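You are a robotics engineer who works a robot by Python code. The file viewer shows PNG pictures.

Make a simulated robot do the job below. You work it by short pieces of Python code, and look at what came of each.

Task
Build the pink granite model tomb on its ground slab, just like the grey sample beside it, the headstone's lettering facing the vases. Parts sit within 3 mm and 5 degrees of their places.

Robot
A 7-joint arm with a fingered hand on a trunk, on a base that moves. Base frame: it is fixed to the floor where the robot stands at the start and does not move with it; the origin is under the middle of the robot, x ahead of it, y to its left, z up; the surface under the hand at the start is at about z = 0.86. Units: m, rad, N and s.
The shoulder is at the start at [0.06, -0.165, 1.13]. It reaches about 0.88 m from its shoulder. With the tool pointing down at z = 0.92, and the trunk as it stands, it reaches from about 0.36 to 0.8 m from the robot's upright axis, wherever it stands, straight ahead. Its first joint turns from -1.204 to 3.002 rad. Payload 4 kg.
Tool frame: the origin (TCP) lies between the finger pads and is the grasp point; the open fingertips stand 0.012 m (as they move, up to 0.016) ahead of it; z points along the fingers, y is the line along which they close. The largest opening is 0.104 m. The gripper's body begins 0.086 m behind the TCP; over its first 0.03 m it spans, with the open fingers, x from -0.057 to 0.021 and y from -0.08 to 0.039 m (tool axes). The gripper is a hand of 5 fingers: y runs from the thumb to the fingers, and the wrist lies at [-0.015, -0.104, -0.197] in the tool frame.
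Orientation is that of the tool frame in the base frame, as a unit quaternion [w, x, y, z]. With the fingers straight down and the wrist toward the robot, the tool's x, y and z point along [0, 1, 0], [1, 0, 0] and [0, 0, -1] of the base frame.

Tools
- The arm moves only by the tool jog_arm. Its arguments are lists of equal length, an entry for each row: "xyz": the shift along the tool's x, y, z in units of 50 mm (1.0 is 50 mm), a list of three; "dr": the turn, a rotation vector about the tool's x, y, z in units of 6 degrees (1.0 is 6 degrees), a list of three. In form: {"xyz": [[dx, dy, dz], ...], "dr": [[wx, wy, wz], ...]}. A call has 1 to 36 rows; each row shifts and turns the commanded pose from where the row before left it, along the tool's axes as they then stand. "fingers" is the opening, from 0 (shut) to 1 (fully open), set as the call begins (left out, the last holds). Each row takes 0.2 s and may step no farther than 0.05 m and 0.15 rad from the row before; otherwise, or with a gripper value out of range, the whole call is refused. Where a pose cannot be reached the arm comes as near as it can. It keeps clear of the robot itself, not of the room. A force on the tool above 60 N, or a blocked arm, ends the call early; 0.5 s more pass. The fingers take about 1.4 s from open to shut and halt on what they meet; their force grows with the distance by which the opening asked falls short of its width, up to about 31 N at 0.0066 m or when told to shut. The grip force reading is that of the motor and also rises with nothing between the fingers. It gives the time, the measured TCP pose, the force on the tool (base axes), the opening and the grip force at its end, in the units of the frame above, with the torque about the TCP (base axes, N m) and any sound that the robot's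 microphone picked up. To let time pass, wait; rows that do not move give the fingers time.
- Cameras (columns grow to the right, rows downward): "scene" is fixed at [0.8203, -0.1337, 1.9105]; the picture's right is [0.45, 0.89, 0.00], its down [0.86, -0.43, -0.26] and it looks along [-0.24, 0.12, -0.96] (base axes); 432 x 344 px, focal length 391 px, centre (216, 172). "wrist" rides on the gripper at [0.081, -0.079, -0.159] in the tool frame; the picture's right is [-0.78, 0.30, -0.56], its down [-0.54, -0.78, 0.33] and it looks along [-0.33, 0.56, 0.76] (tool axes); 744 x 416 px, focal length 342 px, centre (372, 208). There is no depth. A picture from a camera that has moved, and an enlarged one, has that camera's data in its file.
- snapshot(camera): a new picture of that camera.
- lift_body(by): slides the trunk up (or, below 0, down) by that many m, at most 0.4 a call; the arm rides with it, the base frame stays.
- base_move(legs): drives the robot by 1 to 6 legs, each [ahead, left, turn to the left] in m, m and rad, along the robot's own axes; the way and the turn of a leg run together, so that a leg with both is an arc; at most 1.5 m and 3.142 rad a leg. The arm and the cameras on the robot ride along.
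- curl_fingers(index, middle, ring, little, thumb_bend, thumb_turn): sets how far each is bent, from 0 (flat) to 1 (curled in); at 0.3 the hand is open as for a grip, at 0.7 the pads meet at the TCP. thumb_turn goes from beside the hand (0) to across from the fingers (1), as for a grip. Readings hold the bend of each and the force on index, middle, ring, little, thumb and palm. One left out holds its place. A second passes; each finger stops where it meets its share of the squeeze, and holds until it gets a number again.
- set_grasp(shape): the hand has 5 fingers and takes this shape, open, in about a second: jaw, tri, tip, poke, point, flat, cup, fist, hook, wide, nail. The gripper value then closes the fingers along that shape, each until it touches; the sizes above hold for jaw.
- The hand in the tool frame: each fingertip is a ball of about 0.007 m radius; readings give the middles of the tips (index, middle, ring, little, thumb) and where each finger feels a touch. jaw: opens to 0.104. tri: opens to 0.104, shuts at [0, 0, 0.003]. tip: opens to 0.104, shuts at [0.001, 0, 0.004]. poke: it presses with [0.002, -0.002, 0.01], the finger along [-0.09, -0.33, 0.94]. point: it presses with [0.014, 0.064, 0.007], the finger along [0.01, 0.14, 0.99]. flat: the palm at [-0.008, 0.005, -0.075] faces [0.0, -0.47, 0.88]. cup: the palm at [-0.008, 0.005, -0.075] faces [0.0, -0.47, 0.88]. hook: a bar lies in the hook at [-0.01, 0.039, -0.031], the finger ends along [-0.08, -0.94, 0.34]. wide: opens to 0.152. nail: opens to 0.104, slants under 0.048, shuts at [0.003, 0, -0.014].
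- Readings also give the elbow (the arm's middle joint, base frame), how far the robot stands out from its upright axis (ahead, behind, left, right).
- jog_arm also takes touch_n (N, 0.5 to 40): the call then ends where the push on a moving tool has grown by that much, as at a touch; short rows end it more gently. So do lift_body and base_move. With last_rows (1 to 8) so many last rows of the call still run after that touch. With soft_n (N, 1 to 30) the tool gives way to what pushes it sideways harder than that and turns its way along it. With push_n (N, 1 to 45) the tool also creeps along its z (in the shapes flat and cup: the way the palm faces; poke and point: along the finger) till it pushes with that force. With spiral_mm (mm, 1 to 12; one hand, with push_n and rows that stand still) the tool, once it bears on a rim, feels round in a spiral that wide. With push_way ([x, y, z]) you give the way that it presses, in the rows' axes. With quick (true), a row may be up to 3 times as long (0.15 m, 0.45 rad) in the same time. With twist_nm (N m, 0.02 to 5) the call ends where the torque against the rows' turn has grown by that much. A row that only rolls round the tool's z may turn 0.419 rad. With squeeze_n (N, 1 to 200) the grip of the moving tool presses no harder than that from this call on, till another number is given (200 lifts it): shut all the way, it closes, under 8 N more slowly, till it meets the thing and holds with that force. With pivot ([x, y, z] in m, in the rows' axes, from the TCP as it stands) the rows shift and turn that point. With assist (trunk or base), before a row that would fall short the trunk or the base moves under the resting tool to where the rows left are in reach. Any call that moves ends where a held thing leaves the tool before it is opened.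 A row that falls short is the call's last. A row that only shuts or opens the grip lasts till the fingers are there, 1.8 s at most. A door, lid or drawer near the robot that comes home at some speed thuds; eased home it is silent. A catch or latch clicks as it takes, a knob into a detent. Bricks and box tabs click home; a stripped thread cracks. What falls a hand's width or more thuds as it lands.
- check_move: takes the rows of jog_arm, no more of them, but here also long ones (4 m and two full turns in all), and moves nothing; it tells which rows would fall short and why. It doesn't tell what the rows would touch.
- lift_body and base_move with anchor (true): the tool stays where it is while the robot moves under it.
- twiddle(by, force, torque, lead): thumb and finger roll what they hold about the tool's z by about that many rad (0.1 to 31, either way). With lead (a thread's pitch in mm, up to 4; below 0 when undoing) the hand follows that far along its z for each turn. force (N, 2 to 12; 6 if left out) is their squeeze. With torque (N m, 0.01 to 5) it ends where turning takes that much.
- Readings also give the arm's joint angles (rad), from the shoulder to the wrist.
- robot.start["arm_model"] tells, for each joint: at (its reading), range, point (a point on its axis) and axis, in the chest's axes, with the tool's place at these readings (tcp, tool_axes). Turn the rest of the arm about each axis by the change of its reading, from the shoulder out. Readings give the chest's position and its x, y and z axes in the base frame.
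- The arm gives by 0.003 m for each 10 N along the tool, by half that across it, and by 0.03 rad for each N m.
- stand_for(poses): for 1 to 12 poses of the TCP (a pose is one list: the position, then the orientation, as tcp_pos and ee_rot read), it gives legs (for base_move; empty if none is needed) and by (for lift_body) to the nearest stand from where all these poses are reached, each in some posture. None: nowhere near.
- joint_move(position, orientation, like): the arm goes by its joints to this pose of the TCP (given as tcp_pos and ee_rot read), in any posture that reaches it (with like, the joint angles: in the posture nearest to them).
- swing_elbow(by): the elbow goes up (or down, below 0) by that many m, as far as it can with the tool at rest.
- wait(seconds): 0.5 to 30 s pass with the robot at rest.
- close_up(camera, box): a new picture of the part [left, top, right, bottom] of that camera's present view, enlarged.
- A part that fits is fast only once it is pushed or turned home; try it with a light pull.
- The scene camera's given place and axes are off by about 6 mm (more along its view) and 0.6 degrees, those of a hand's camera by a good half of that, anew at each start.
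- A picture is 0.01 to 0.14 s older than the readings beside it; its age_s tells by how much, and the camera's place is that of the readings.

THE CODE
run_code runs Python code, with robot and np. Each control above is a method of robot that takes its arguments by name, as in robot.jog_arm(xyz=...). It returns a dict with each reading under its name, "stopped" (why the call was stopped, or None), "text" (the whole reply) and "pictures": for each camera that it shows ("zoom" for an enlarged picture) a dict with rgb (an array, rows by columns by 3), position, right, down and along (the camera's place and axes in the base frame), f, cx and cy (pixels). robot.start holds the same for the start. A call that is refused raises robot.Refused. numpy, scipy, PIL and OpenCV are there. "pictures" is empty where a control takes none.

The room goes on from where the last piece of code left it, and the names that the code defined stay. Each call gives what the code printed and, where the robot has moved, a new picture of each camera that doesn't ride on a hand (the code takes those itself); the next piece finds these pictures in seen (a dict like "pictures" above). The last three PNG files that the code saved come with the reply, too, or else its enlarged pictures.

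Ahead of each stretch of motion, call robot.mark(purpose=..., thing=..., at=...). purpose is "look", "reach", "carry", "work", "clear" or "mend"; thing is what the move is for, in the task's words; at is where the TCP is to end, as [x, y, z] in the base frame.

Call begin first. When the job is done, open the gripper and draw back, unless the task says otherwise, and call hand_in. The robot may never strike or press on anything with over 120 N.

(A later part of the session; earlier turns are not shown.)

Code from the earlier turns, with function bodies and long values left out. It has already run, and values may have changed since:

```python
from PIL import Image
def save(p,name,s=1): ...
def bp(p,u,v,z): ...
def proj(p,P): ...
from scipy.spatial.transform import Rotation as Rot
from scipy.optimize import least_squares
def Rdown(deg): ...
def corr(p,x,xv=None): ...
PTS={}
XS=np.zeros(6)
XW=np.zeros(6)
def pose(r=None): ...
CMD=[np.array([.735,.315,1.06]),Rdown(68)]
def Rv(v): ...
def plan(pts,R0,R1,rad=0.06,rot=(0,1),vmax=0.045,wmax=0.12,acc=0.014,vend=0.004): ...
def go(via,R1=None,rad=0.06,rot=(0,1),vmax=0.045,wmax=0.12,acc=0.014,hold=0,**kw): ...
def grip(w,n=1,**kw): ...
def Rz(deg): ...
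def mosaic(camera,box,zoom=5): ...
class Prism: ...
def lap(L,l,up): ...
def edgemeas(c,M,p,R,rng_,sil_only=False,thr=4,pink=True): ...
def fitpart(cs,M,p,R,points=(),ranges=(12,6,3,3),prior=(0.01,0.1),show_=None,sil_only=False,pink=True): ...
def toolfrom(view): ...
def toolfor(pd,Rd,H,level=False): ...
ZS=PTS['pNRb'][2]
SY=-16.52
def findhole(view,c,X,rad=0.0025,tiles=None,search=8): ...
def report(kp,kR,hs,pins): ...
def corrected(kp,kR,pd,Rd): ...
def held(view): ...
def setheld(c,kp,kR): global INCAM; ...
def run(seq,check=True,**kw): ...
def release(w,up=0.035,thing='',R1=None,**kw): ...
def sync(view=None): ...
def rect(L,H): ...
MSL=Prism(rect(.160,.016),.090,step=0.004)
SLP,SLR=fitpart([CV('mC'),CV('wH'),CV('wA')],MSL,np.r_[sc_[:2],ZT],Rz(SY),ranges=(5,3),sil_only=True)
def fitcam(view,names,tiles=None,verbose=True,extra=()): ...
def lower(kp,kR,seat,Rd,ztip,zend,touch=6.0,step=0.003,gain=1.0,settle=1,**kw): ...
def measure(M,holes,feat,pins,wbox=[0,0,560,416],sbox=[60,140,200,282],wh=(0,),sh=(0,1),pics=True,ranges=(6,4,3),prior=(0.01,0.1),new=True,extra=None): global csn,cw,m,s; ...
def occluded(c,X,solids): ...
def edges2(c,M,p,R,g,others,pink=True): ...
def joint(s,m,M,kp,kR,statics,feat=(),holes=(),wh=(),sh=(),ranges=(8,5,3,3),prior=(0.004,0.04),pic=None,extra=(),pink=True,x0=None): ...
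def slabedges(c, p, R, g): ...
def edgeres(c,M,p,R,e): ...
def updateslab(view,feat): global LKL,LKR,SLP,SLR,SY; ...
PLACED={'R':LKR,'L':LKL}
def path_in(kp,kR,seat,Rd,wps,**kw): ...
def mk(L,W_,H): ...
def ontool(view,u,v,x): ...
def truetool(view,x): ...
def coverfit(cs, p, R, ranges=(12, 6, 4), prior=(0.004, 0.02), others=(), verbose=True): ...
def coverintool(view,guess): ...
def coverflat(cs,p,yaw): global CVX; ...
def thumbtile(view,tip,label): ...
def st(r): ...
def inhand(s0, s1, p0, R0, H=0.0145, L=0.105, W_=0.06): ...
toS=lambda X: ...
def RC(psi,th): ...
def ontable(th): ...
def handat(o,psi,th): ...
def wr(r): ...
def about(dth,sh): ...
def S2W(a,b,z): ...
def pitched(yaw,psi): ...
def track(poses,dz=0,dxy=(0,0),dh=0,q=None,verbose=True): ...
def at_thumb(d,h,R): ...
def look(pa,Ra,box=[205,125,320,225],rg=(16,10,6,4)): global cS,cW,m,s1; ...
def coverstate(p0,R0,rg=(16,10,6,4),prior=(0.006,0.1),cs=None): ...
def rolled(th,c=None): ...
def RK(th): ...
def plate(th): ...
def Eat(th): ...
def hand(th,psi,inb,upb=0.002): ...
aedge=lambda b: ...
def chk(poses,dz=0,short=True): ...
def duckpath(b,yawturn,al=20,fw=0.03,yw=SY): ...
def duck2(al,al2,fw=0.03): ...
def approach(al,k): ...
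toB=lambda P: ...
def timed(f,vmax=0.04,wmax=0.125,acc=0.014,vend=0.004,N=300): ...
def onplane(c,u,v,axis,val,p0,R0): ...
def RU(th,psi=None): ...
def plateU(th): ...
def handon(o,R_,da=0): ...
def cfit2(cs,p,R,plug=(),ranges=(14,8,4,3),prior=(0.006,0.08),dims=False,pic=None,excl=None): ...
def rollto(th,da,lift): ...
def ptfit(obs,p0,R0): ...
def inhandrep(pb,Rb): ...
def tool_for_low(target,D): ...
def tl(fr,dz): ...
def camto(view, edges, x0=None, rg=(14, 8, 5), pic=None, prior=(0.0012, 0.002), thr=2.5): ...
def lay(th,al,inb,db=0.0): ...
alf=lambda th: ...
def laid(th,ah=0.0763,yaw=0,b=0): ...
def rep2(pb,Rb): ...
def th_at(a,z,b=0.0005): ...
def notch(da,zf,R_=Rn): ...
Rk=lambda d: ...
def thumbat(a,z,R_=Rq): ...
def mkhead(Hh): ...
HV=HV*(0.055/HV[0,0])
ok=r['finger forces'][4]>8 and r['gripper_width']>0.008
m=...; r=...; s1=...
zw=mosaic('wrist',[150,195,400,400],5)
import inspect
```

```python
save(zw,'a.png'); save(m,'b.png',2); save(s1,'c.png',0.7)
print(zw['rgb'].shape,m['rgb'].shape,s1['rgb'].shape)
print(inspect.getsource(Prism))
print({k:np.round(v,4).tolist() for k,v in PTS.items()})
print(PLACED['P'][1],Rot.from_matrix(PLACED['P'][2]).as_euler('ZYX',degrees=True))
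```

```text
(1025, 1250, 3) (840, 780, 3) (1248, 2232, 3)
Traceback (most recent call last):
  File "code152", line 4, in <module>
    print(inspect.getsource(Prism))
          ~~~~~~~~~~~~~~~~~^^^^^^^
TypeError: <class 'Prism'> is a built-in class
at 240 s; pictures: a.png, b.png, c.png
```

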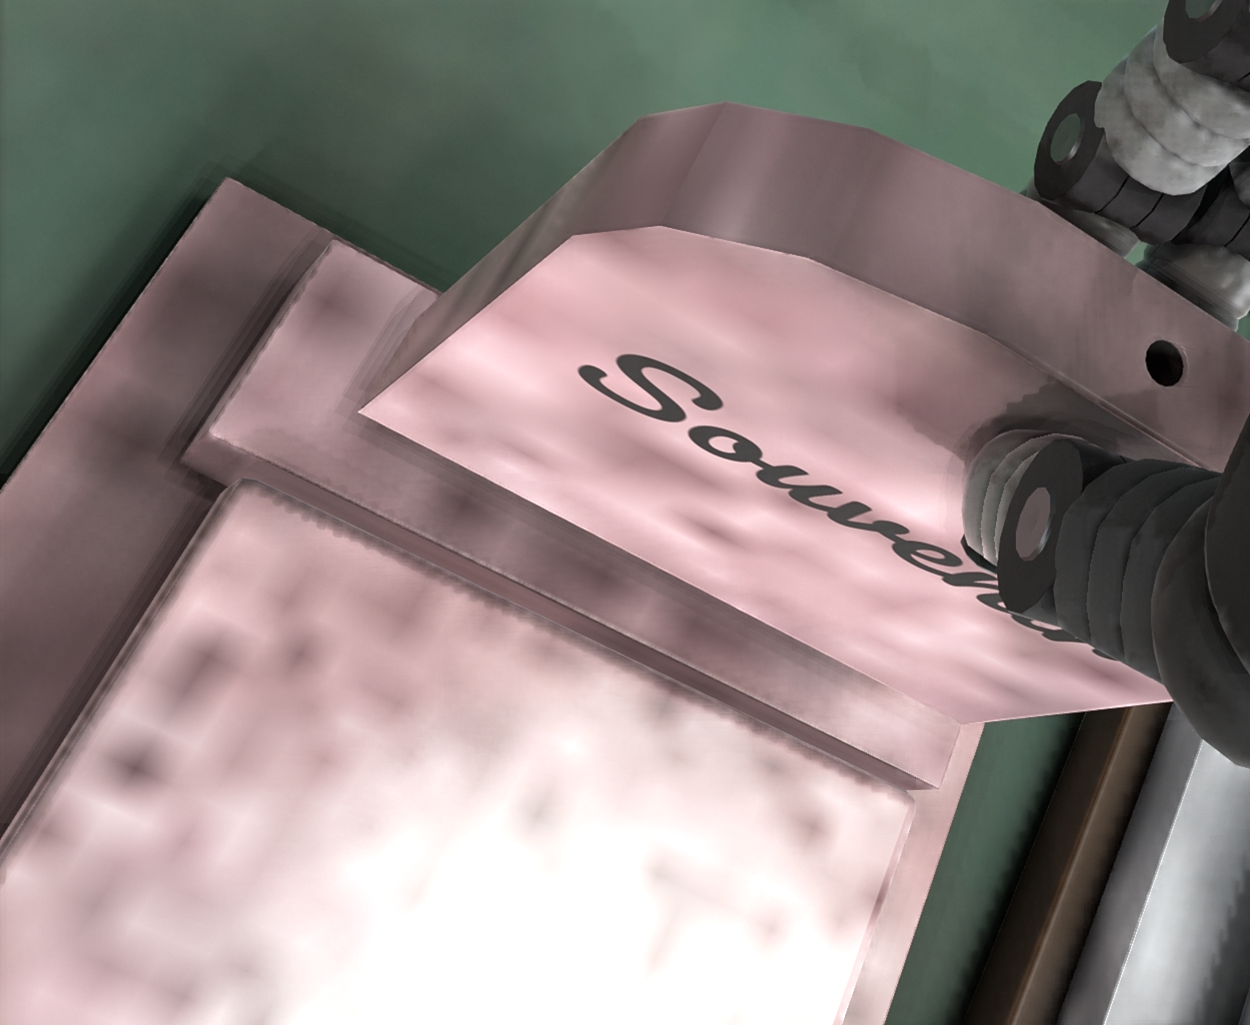

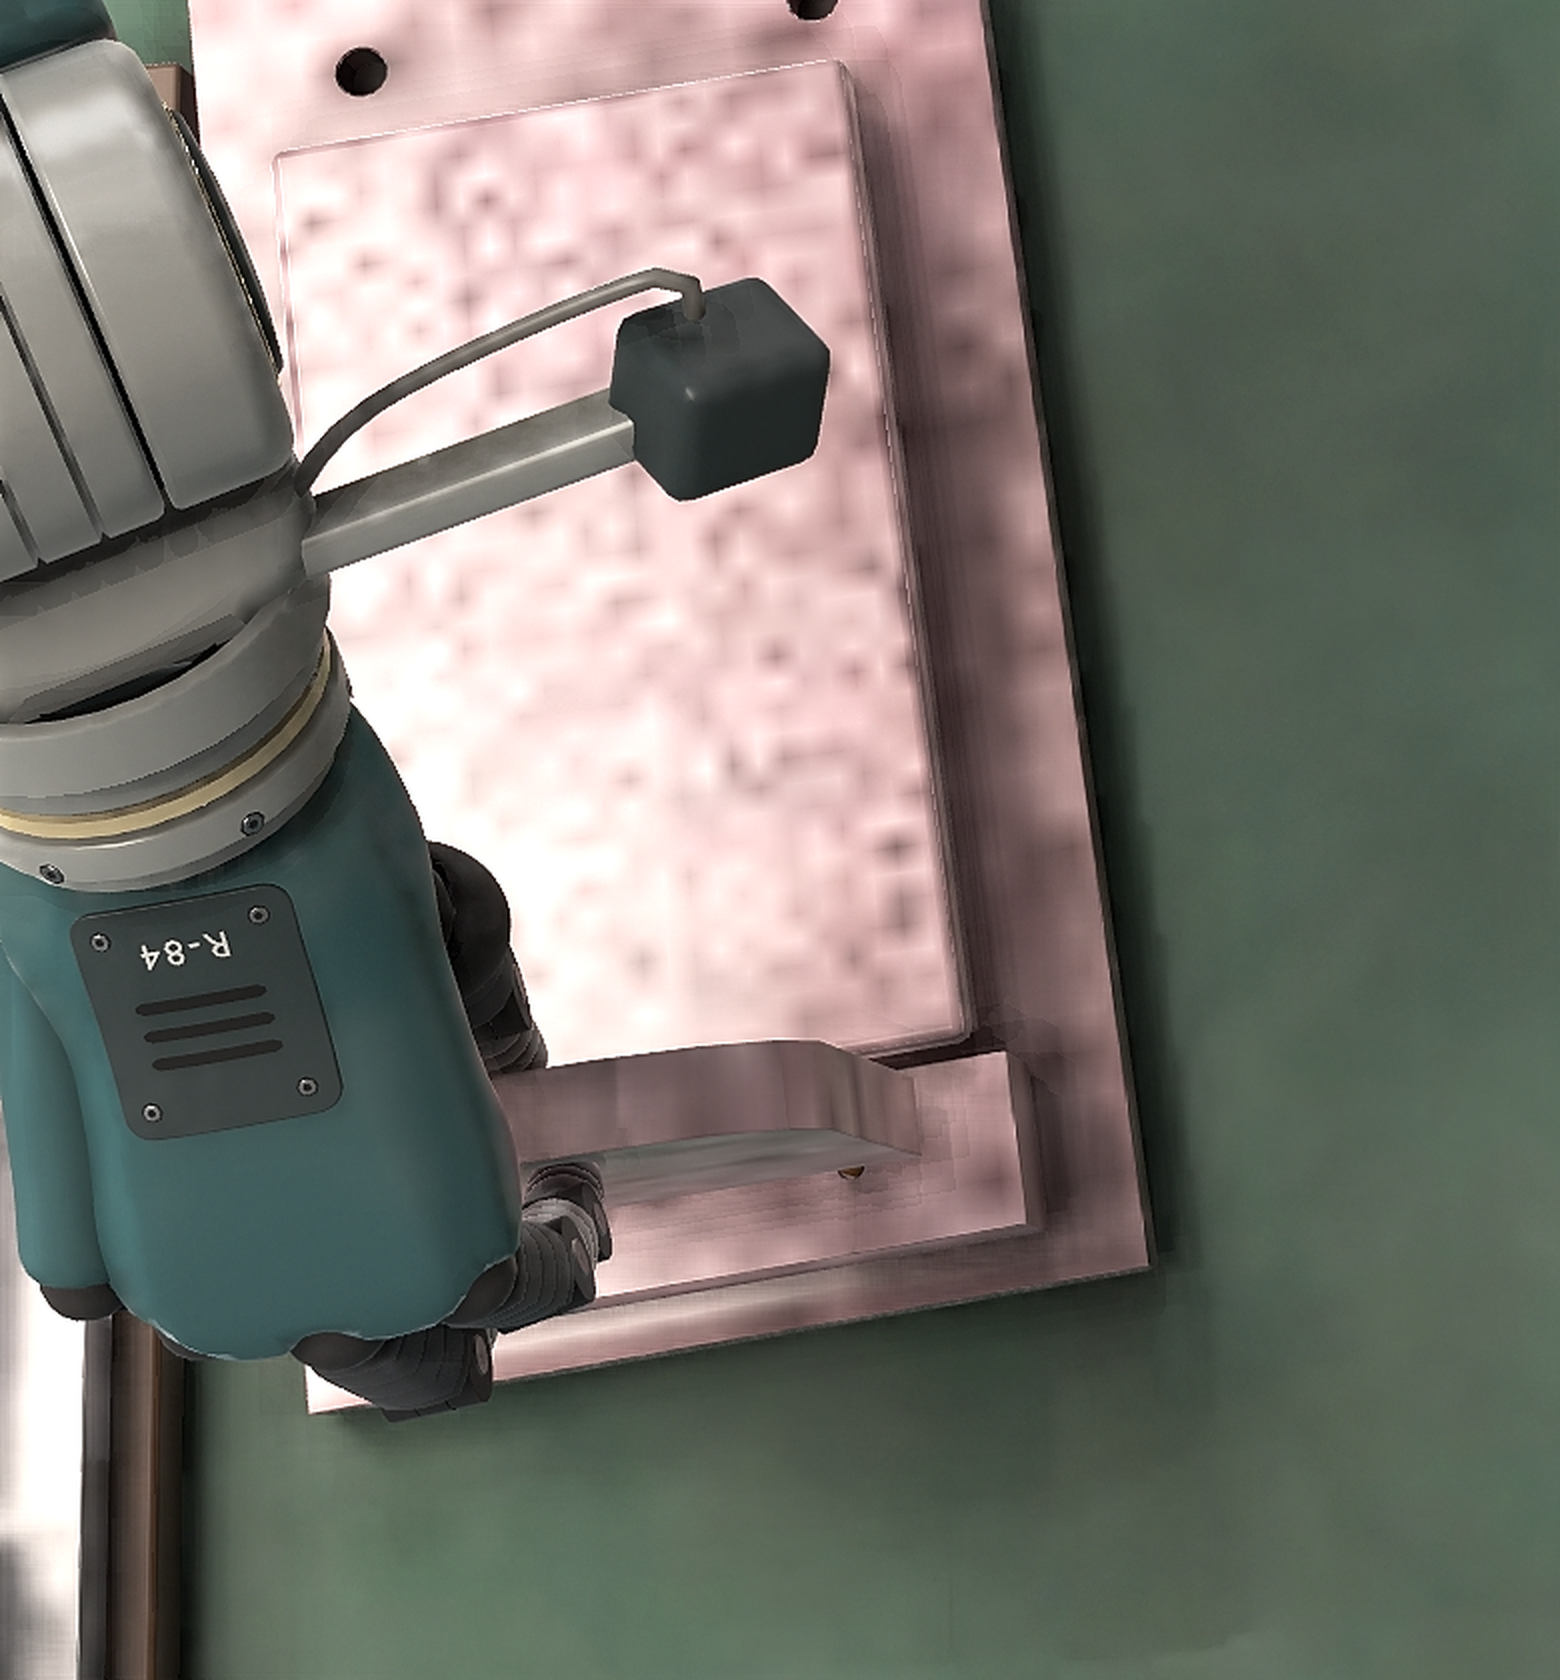

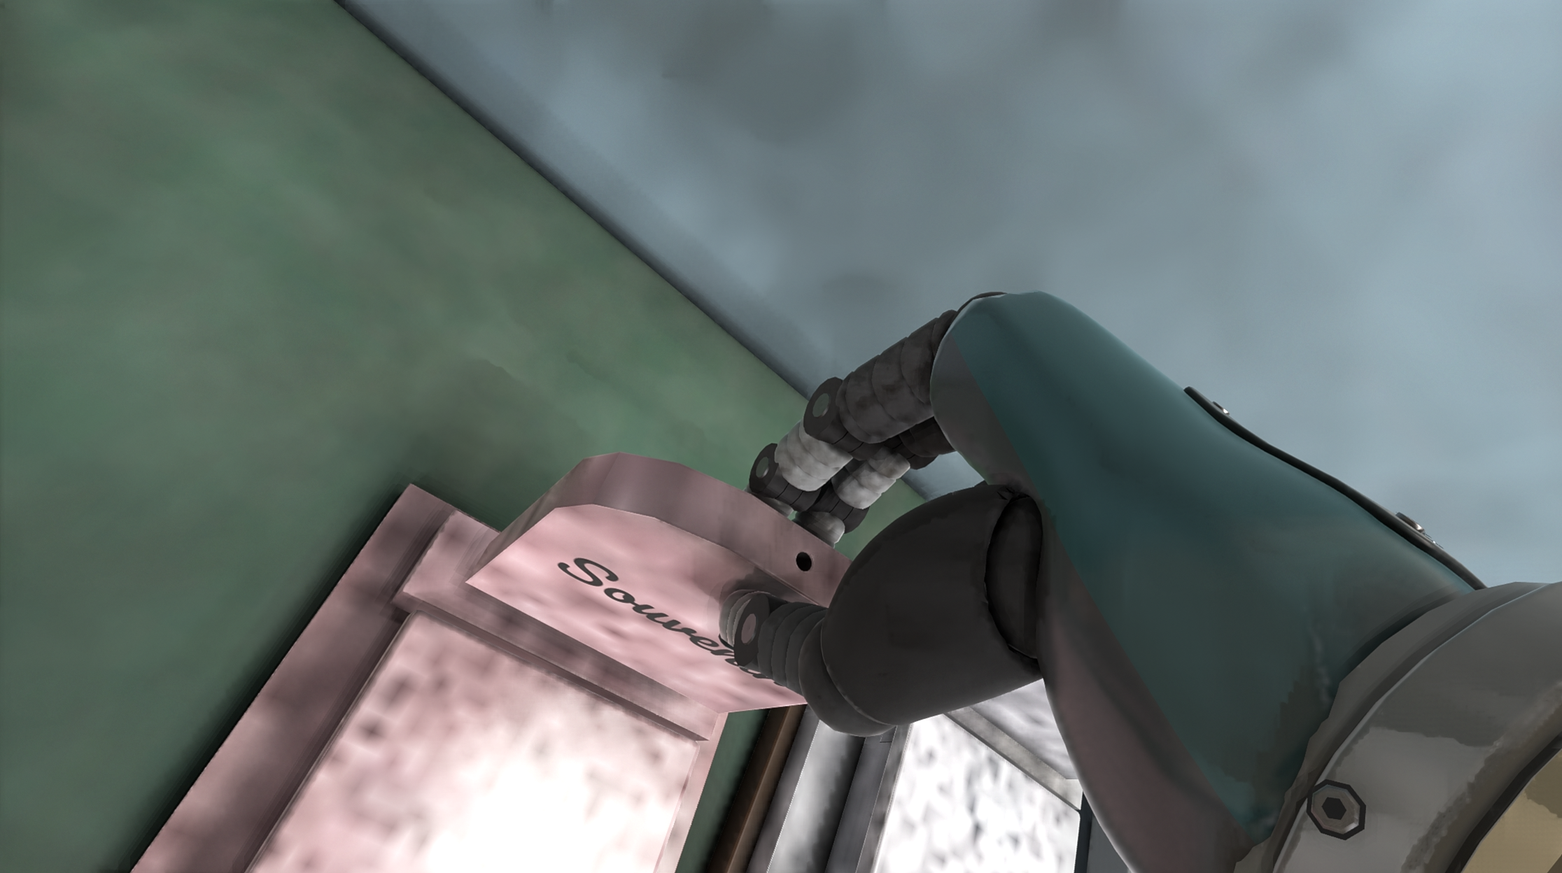

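```python
print({k:np.round(v,4).tolist() for k,v in PTS.items() if k[:2] in('pP','vh','v1','v2')})
MP,pP,RP=PLACED['P']; print(pP,Rot.from_matrix(RP).as_euler('ZYX',degrees=True),MP.P.min(0),MP.P.max(0),toS(pP))
print(MSL.P.min(0),MSL.P.max(0),SLP)
c=corr(zw,XW)
for nm,(u,v,z) in dict(fl=(209,433,.9086),bl=(333,239,.9086),fr=(939,788,.9086),sl=(227,177,ZS)).items(): print(nm,np.round(toS(bp(c,u,v,z)),4))
c=corr(m,XS)
for nm,(u,v,z) in dict(fl=(1005/2,1051/2,.9086),bl=(1026/2,1223/2,.9086),sl=(1147/2,1265/2,ZS),sr=(309/2,1412/2,ZS)).items(): print(nm,np.round(toS(bp(c,u,v,z)),4))
print(np.round(toS(bp(c,851/2,1168/2,.9086)),4))
Image.fromarray(m['rgb'][490:660,360:600]).resize((1440,1020),Image.BICUBIC).save('a.png')
```

```text
{'pPLb': [0.6754, -0.2799, 0.8786], 'pPLt': [0.6754, -0.2799, 0.9177], 'pPRb': [0.6551, -0.347, 0.8786], 'pPRt': [0.6551, -0.347, 0.9177], 'v1': [0.8364, -0.0025, 0.9264], 'v2': [0.8573, 0.0485, 0.9264], 'vh1': [0.3957, -0.2862, 0.8786], 'vh2': [0.4259, -0.1868, 0.8785]}
[ 0.6645 -0.3135  0.8786] [-106.8572    0.        0.    ] [-0.07  -0.018  0.   ] [0.07  0.018 0.03 ] [ 0.1303 -0.0004  0.8786]
[-0.16 -0.09  0.  ] [0.16  0.09  0.016] [ 0.5401 -0.2755  0.8619]
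fl [0.1147 0.0691 0.9086]
bl [0.1506 0.0695 0.9086]
fr [ 0.1146 -0.0706  0.9086]
sl [0.1615 0.0894 0.8786]
fl [0.1145 0.0699 0.9086]
bl [0.1502 0.0698 0.9086]
sl [0.161  0.0898 0.8786]
sr [ 0.1611 -0.0895  0.8786]
[0.1329 0.0352 0.9086]
at 240 s; pictures: a.png
```

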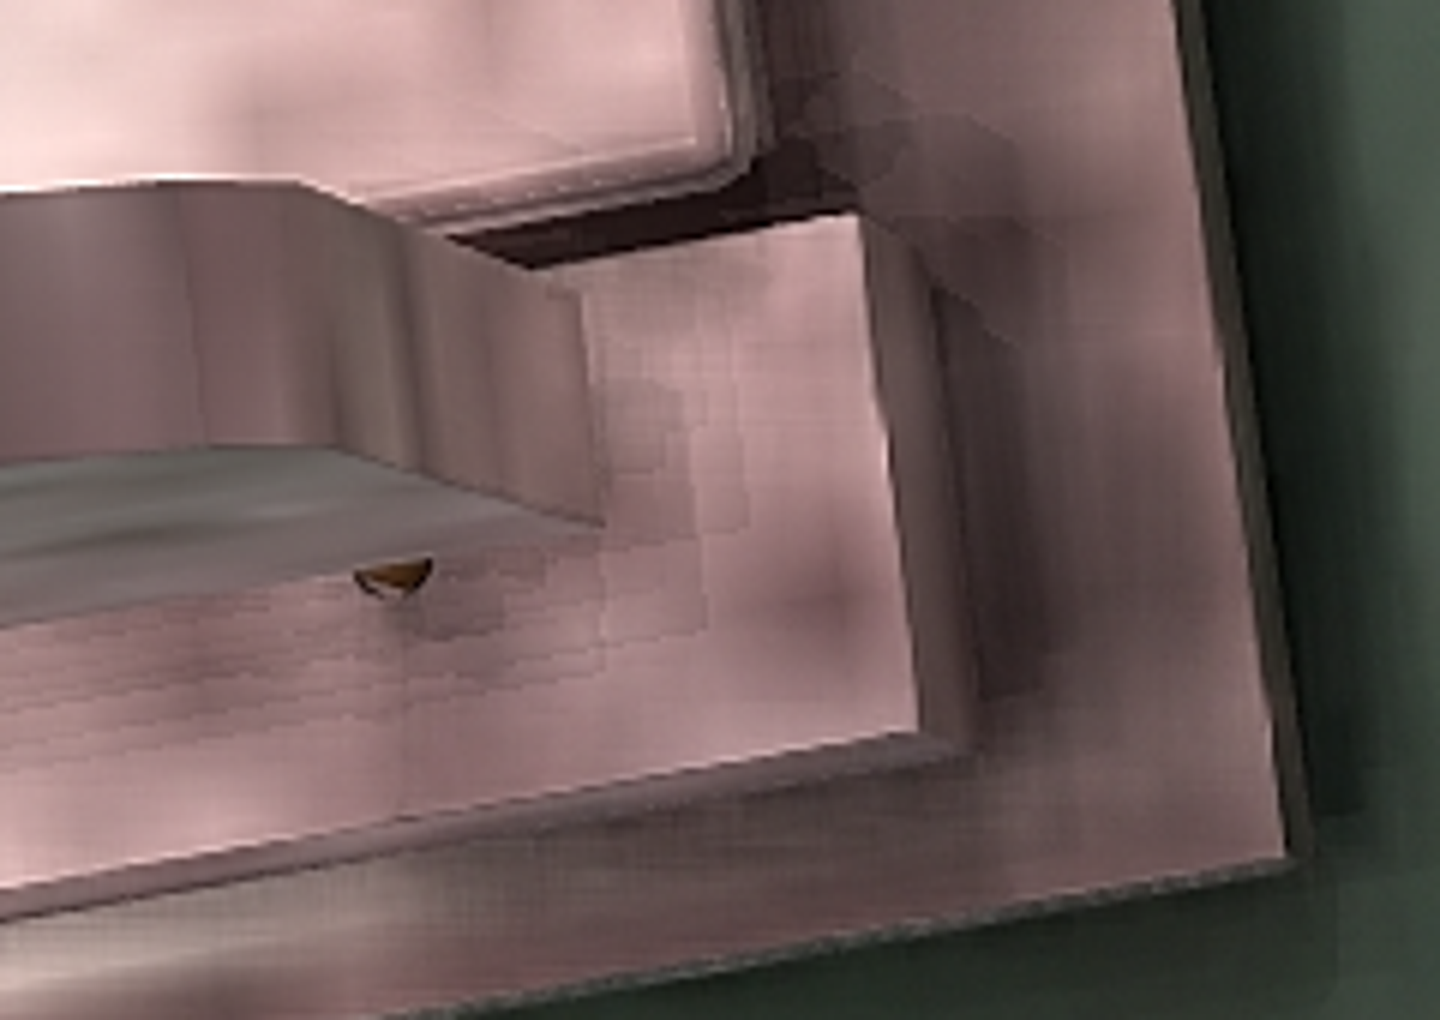

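```python
cs_=corr(m,XS)
def z6(u,v): return (360+(u+0.5)/6-0.5,490+(v+0.5)/6-0.5)
def hfit(zw,cs_,wobs,sobs,wstat,sstat,Hh=None,verbose=True):
    p0=S2W(0.132,0,1.06); R0=Rz(SY+90)
    def un(x): return corr(zw,XW,x[:6]),p0+x[6:9],Rv(x[9:12])@R0,(0.13+x[12] if Hh is None else Hh),0.055+x[13],0.008+x[14],x[15:17],x[17:19]
    def f(x):
        c,p,R,H,W,T,dp,dsl=un(x)
        P=dict(blf=(W,T,-H),blb=(W,-T,-H),brf=(-W,T,-H),hole=(0,0,0))
        for i in range(4):
            xx=W if i==0 else HV[i,0]
            P['f%d'%i]=(xx,T,HV[i,1]); P['b%d'%i]=(xx,-T,HV[i,1])
        Q=dict(fl=(0.1325-.018+dp[0],.07+dp[1],.9086),bl=(0.1325+.018+dp[0],.07+dp[1],.9086),fr=(0.1325-.018+dp[0],-.07+dp[1],.9086),sl=(.16+dsl[0],.09+dsl[1],ZS),sr=(.16+dsl[0],-.09+dsl[1],ZS))
        res=[x[:3]/0.0012,x[3:6]/0.002,[x[12]/0.05,x[13]/0.0005,x[14]/0.0003],x[15:19]/0.003]
        for cc,ob in((c,wobs),(cs_,sobs)):
            for k,(u,v,sg) in ob.items():
                if k=='redge':
                    a=proj(cc,p+R@np.array((-W,T,-H))); b=proj(cc,p+R@np.array((-W,T,-0.03))); t=(b-a)/np.linalg.norm(b-a); res.append([np.cross(t,np.array([u,v])-a)/sg])
                else: res.append((proj(cc,p+R@np.array(P[k]))-[u,v])/sg)
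        for cc,ob in((c,wstat),(cs_,sstat)):
            for k,(u,v,sg) in ob.items(): res.append((proj(cc,S2W(*Q[k]))-[u,v])/sg)
        return np.concatenate(res)
    s=least_squares(f,np.zeros(19),x_scale=0.001); c,p,R,H,W,T,dp,dsl=un(s.x); sd=np.sqrt(np.diag(np.linalg.inv(s.jac.T@s.jac)))
    print('res',s.fun[13:].round(1)); print('cam',(s.x[:6]*1000).round(1),'H,W,T',H,W,T,'dp',dp,'dsl',dsl,'sd',(sd*1000).round(1))
    print('top',np.round(toS(p),4),'bottom',np.round(toS(p-R[:,2]*H),4),'holes',[np.round(toS(p+R@np.array([xx,0,-H])),4) for xx in(.035,-.035)],'ypr',Rot.from_matrix(R0.T@R).as_euler('ZYX',degrees=True).round(2))
    return c,p,R,H
wobs=dict(f0=(572,236,3),f1=(660,226,3),f2=(806,258,3),b0=(640,117,3),b1=(727,101,3),b2=(868,128,3),blf=(358,411,1.5),brf=(960,724,1.5),redge=(1170,701,1.5),hole=(1165,363,2))
sobs=dict(blf=(*z6(582,290),1),blb=(*z6(606,525),0.7),f0=(*z6(300,180),1.5),b0=(*z6(332,447),1.5))
wstat=dict(fl=(209,433,1.5),bl=(333,239,1.5),fr=(939,788,1.5),sl=(227,177,1.5))
sstat=dict(fl=(*z6(858,212),.7),bl=(*z6(919,730),.7),sl=(*z6(1287,856),.7),sr=(309/2,1412/2,1))
c,hp,hR,HH=hfit(zw,cs_,wobs,sobs,wstat,sstat)
print(pose()[0],toS(pose()[0]),toS(toolfrom(zw)[0]),toS(CMD[0]))
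```

```text
res [-0.2 -0.4 -0.5 -0.   1.   0.   0.1 -0.6 -0.3  0.2  0.8  0.2 -0.   0.1  0.   0.   0.1 -0.8  0.  -0.4 -0.2  0.   0.3  0.1 -0.1 -0.4 -0.7 -0.9  0.   0.9  0.4
  0.3 -0.1 -0.2 -0.1 -0.3 -0.1  0.8  0.3  0.3  0.1 -0.8 -0.1]
cam [-0.1  0.7 -0.   0.   0.8  0.1] H,W,T 0.12566877103323587 0.05492651872750427 0.007962001836170983 dp [-0.0003 -0.0001] dsl [0.001  0.0001] sd [0.3 0.3 0.5 1.6 1.7 1.4 0.3 0.4 0.7 3.3 2.6 2.5 1.1 0.2 0.1 0.2 0.2 0.2 0.2]
top [ 0.128  -0.      1.0642] bottom [0.1268 0.0002 0.9386] holes [array([0.1272, 0.0352, 0.9386]), array([ 0.1265, -0.0348,  0.9385])] ypr [-0.64 -0.08  0.55]
[ 0.6643 -0.314   1.0457] [ 0.1302 -0.0009  1.0457] [ 0.1303 -0.0009  1.047 ] [ 0.131  -0.0002  1.048 ]
at 240 s; pictures: none, as the robot has not moved
```

```python
HH=0.1255; MH=mkhead(HH)
seatH=S2W(0.1321,-0.0002,0.9086); RdH=Rz(SY+90)
setheld(c,hp,hR)
kb=hp-hR[:,2]*HH
CMD[0]=(pose()[0]+toolfrom(zw)[0])/2+np.array([0,0,0.0016])
pe,Re=corrected(kb,hR,seatH+[0,0,0.0145],RdH)
robot.mark(purpose='carry',thing='headstone',at=(pe-[0,0,0.0145]).tolist())
r=go([pe],Re,vmax=0.008,acc=0.004,hold=1)
zw=mosaic('wrist',[150,195,400,400],5); m=mosaic('scene',[70,160,200,300],6); cs_=corr(m,XS)
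hp2,hR2=held(zw); print(toS(hp2-hR2[:,2]*HH),Rot.from_matrix(RdH.T@hR2).as_euler('ZYX',degrees=True))
save(zw,'a.png'); Image.fromarray(m['rgb'][490:660,360:600]).resize((1440,1020),Image.BICUBIC).save('b.png')
```

```text
tcp_pos [0.6684, -0.3146, 1.0312]; ee_rot [0.005, 0.8, 0.6, 0.003]; contact_force [0.2, 1.0, -6.2]; torque [0.0, 0.01, -0.01]; gripper_width 0.0087; grip_force 17.2; joint angles [1.365, 1.154, -1.326, 1.581, 1.264, -1.002, 0.36]; elbow [0.2423, -0.2778, 1.2155]; stopped None; 
rows 4 t 241.1 err mm [ 0.1  0.8 -1.2] mrad [-0.3 -2.  -0.8] mean None
[ 0.1308 -0.0011  0.9222] [-0.1219  0.019   0.0967]
at 241 s; pictures: scene, a.png, b.png
```

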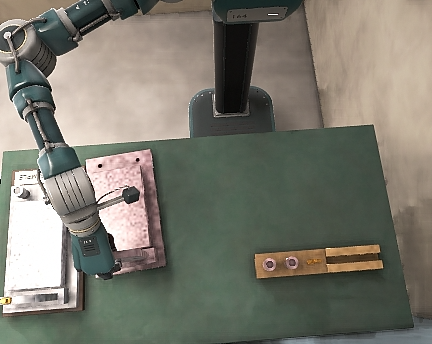

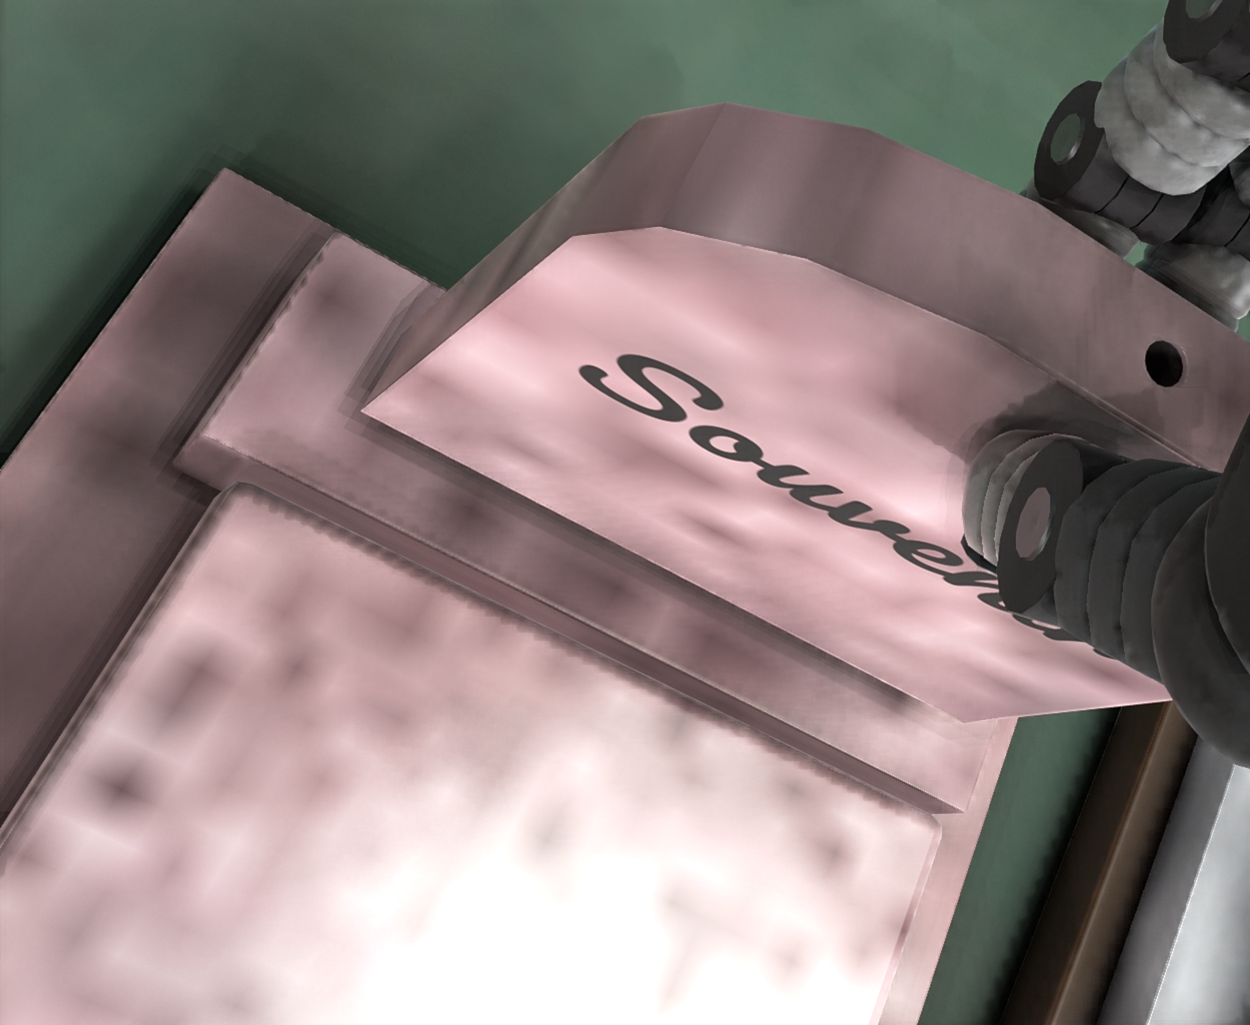

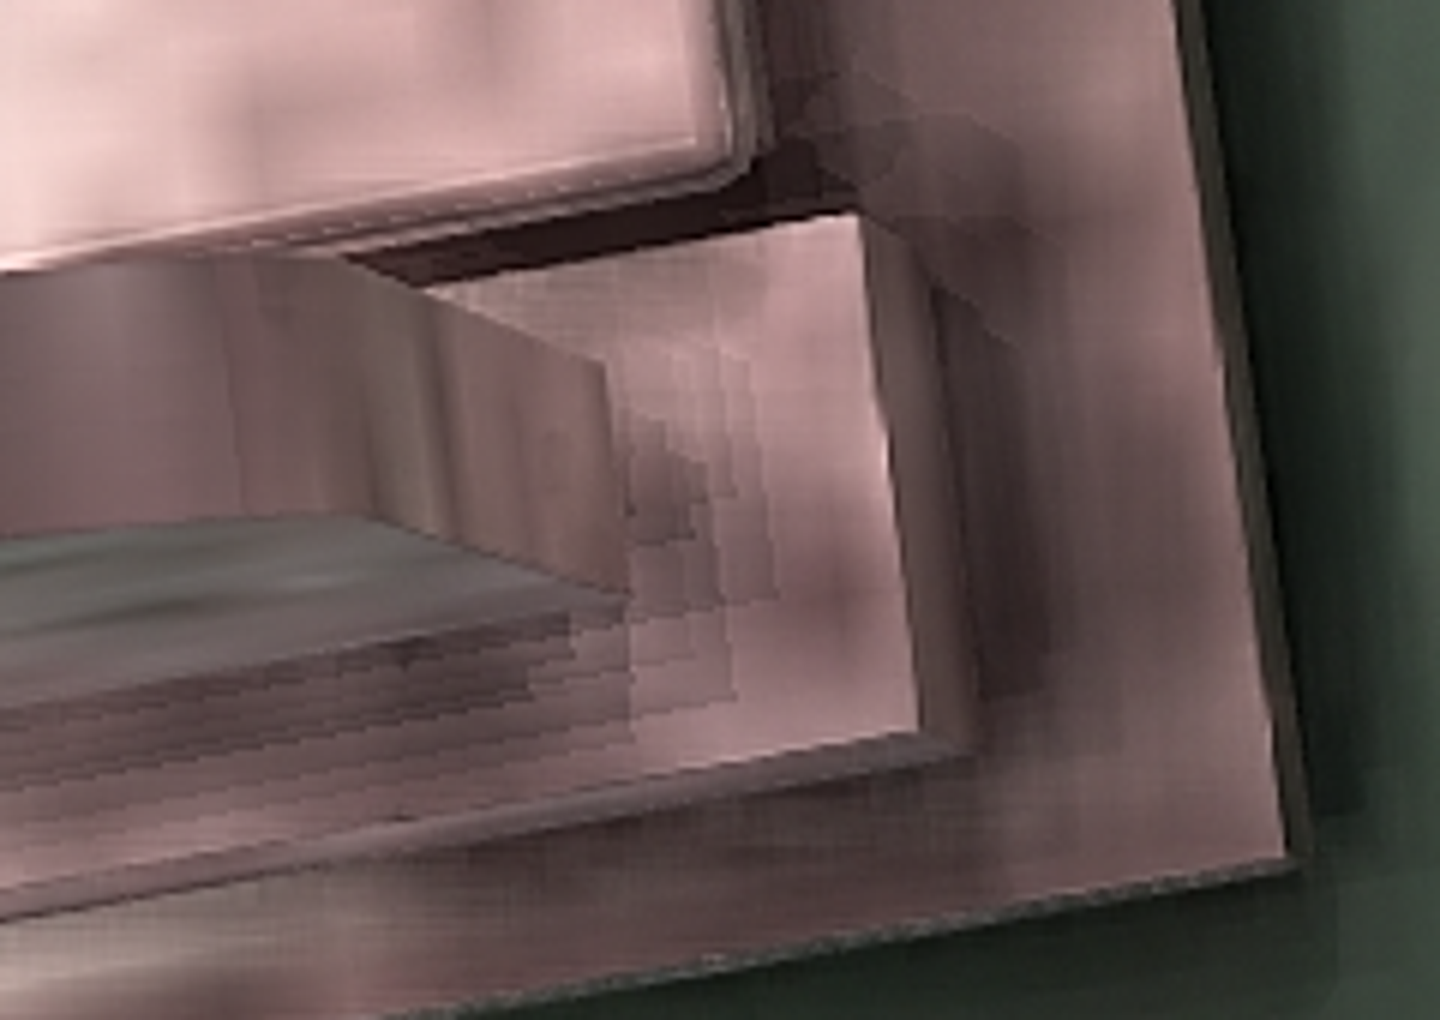

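```python
wobs.update(blf=(360.5,411,1.5),brf=(964,722,1.5),redge=(1170,699,1.5))
sobs=dict(blf=(*z6(604,364),.7),blb=(*z6(628,597),0.7),f0=(*z6(338,256),1.5),b0=(*z6(366,514),1.5))
wstat=dict(fl=(201,434,1.5),bl=(334,233,1.5),fr=(963,811,1.5),sl=(224,167,1.5))
c,hp,hR,H_=hfit(zw,cs_,wobs,sobs,wstat,sstat)
print(toS(pose()[0]),toS(toolfrom(zw)[0]),toS(CMD[0]))
```

```text
res [-0.1 -0.2 -0.5  0.1  1.   0.   0.1 -0.4 -0.4  0.3  0.7  0.3  0.1 -0.1 -0.   0.2 -0.1 -0.7 -0.5 -0.5  0.1  0.5  0.2 -0.3 -0.5 -0.1 -0.5 -0.6  0.   0.8 -0.6
  0.6  0.6 -0.5  0.1 -0.2 -0.3  0.8  0.1  0.2  0.3 -0.9  0.1]
cam [ 0.3  0.   2.   0.1  0.8 -0.8] H,W,T 0.12500590462418965 0.05490445617332577 0.007949775044193667 dp [-0.0004 -0.0001] dsl [0.0011 0.0001] sd [0.3 0.3 0.5 1.7 1.8 1.4 0.3 0.4 0.7 3.1 2.6 2.4 1.  0.2 0.1 0.2 0.2 0.2 0.2]
top [ 0.1314 -0.0009  1.0497] bottom [ 0.1312 -0.0012  0.9247] holes [array([0.1312, 0.0338, 0.9246]), array([ 0.1312, -0.0362,  0.9248])] ypr [-0.02  0.12  0.11]
[ 0.1343 -0.0003  1.0312] [ 0.1331 -0.0012  1.0304] [ 0.1345 -0.0011  1.0324]
at 241 s; pictures: none, as the robot has not moved
```

```python
HH=0.125; setheld(c,hp,hR); kb=hp-hR[:,2]*H_
r=lower(kb,hR,seatH,RdH,0.0135,-0.003,touch=5.0,step=0.0028)
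print(r.get('touch'))
zw=mosaic('wrist',[150,195,400,400],5); m=mosaic('scene',[70,160,200,300],6); cs_=corr(m,XS)
hp2,hR2=held(zw); print(toS(hp2-hR2[:,2]*HH),Rot.from_matrix(RdH.T@hR2).as_euler('ZYX',degrees=True))
save(zw,'a.png'); Image.fromarray(m['rgb'][490:660,360:600]).resize((1440,1020),Image.BICUBIC).save('b.png')
```

```text
tcp_pos [0.6702, -0.314, 1.0166]; ee_rot [0.005, 0.8, 0.6, 0.003]; contact_force [0.1, 0.6, -2.5]; torque [-0.01, 0.01, 0.04]; gripper_width 0.0089; grip_force 17.2; joint angles [1.339, 1.143, -1.33, 1.571, 1.248, -0.976, 0.367]; elbow [0.2431, -0.2791, 1.2104]; stopped stopped in row 8: the force on the tool changed by as much as was asked; the commanded pose now lies on the row's line, as far along as the tool got; 
rows 8 t 243.5 err mm [1.  0.8 0. ] mrad [-1.8  0.4 -1.2] mean None
[[0.0089, 0.0065, 0.0036], [-0.0094, 0.0056, 0.0037], None, None, [0.0002, -0.0106, 0.0032]]
[0.1331 0.0004 0.9096] [0.2228 0.0339 0.1306]
at 243 s; pictures: scene, a.png, b.png
```

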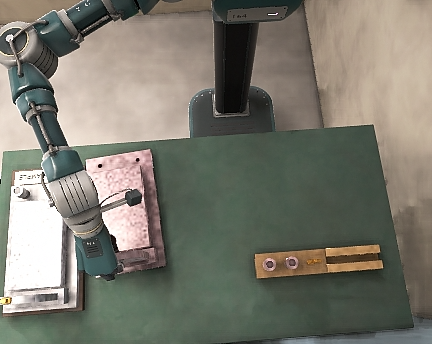

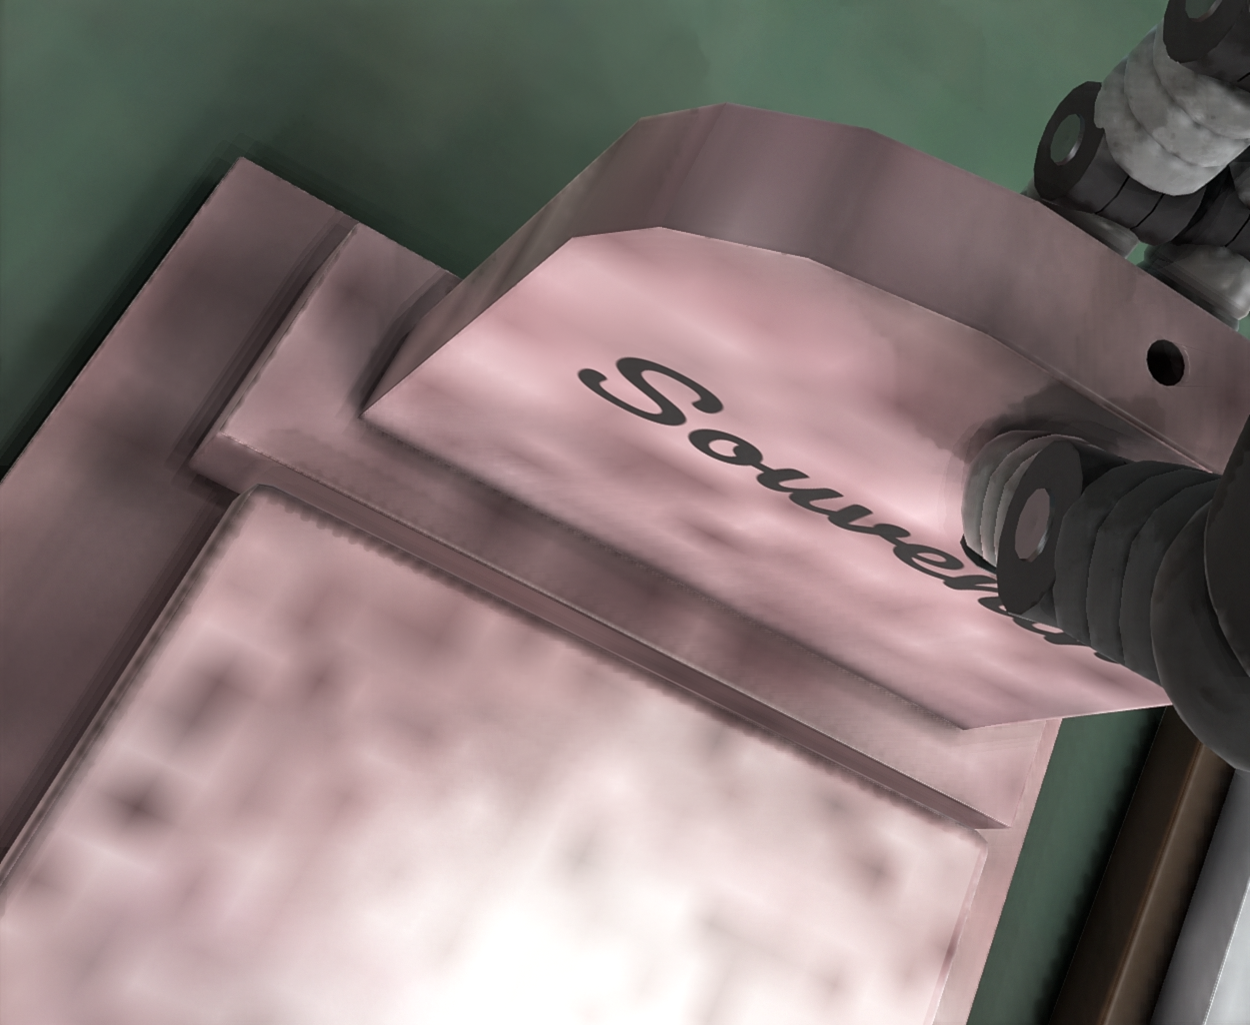

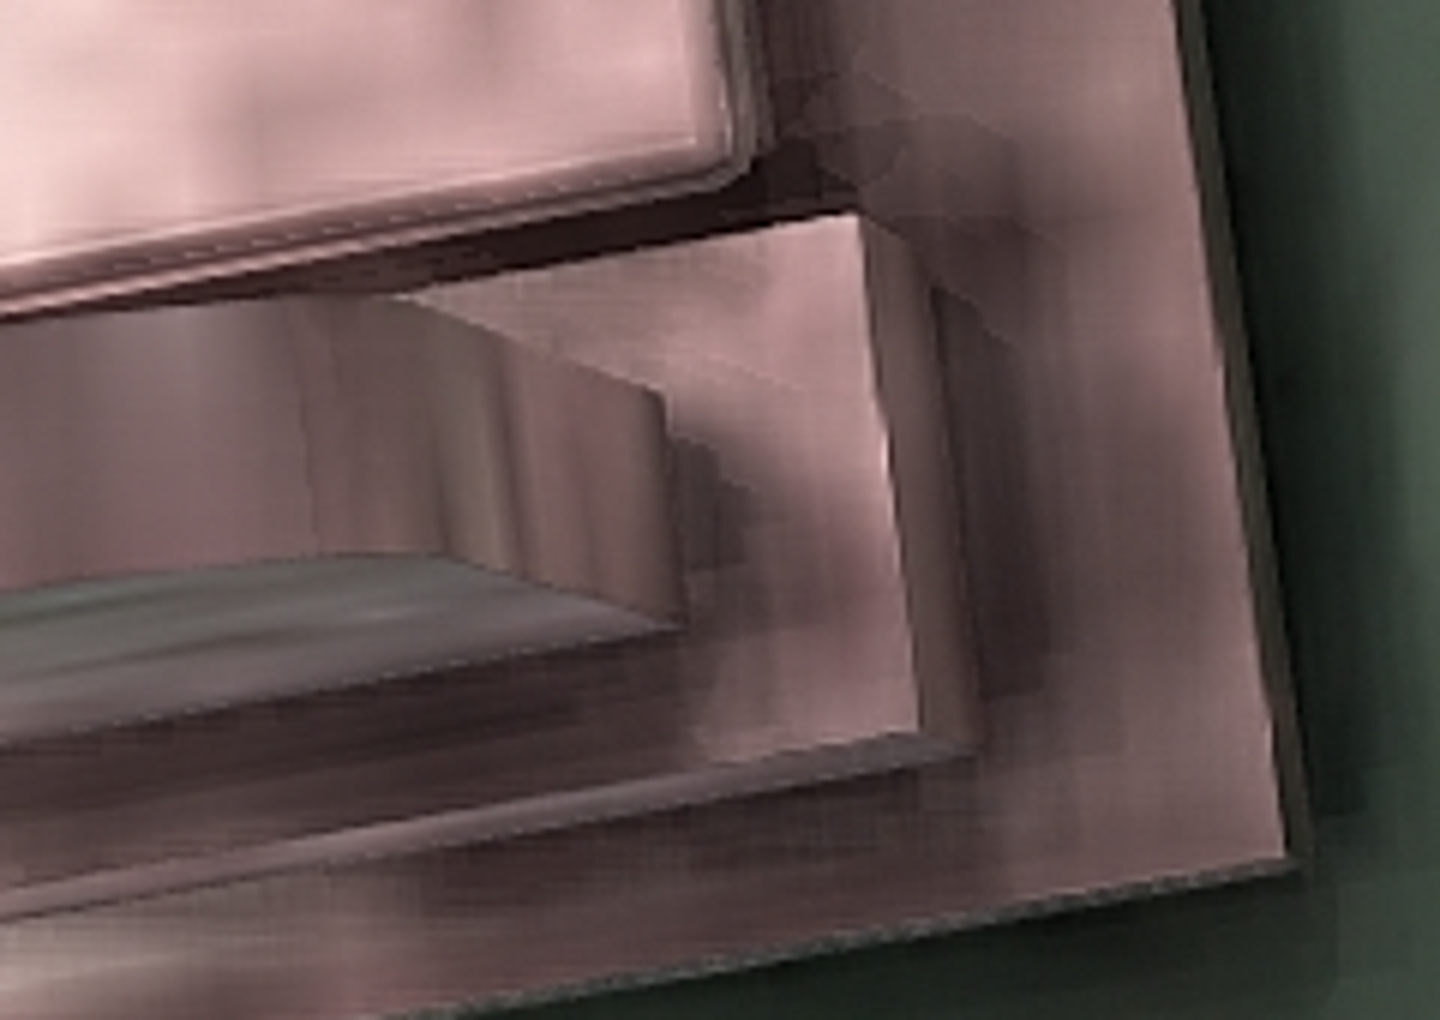

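```python
wobs.update(blf=(361,414,1.5),brf=(964,729,1.5),redge=(1160,704,1.5),hole=(1166,362.5,2))
sobs=dict(blf=(*z6(663,395),.7),blb=(*z6(684,628),0.7),f0=(*z6(408,296),1.5),b0=(*z6(440,555),1.5))
wstat=dict(fl=(217,433,1.5),bl=(356,222,1.5),fr=(1008,827,1.5),sl=(241,156,1.5))
c,hp,hR,H_=hfit(zw,cs_,wobs,sobs,wstat,sstat)
mr=mosaic('scene',[250,238,340,288],6); save(mr,'a.png',2.6)
ms=mosaic('scene',[0,160,90,320],6); save(ms,'b.png',1.5)
```

```text
res [-0.2 -0.2 -0.6 -0.1  0.9 -0.2  0.2 -0.4 -0.3  0.1  0.8 -0.  -0.6  0.1  0.2 -0.6 -0.6 -0.9 -0.1 -1.1  0.4  0.6 -0.1 -0.4  0.1 -0.6 -0.4  0.1 -0.3  0.9  0.1
  0.1  0.6 -0.4 -0.1  0.2 -0.4  1.2 -0.   0.2  0.2 -0.9 -0. ]
cam [ 0.3 -0.2  0.9 -0.3  0.4 -1.6] H,W,T 0.12488823548718744 0.05488600808526779 0.007970908450379906 dp [-0.0004  0.0001] dsl [0.001  0.0001] sd [0.3 0.2 0.5 1.7 1.8 1.4 0.3 0.4 0.7 3.2 2.6 2.4 1.  0.2 0.1 0.2 0.2 0.2 0.2]
top [0.1335 0.0005 1.0357] bottom [0.1326 0.0001 0.9108] holes [array([0.1326, 0.0351, 0.9107]), array([ 0.1325, -0.0349,  0.911 ])] ypr [-0.09  0.19  0.4 ]
at 243 s; pictures: a.png, b.png
```

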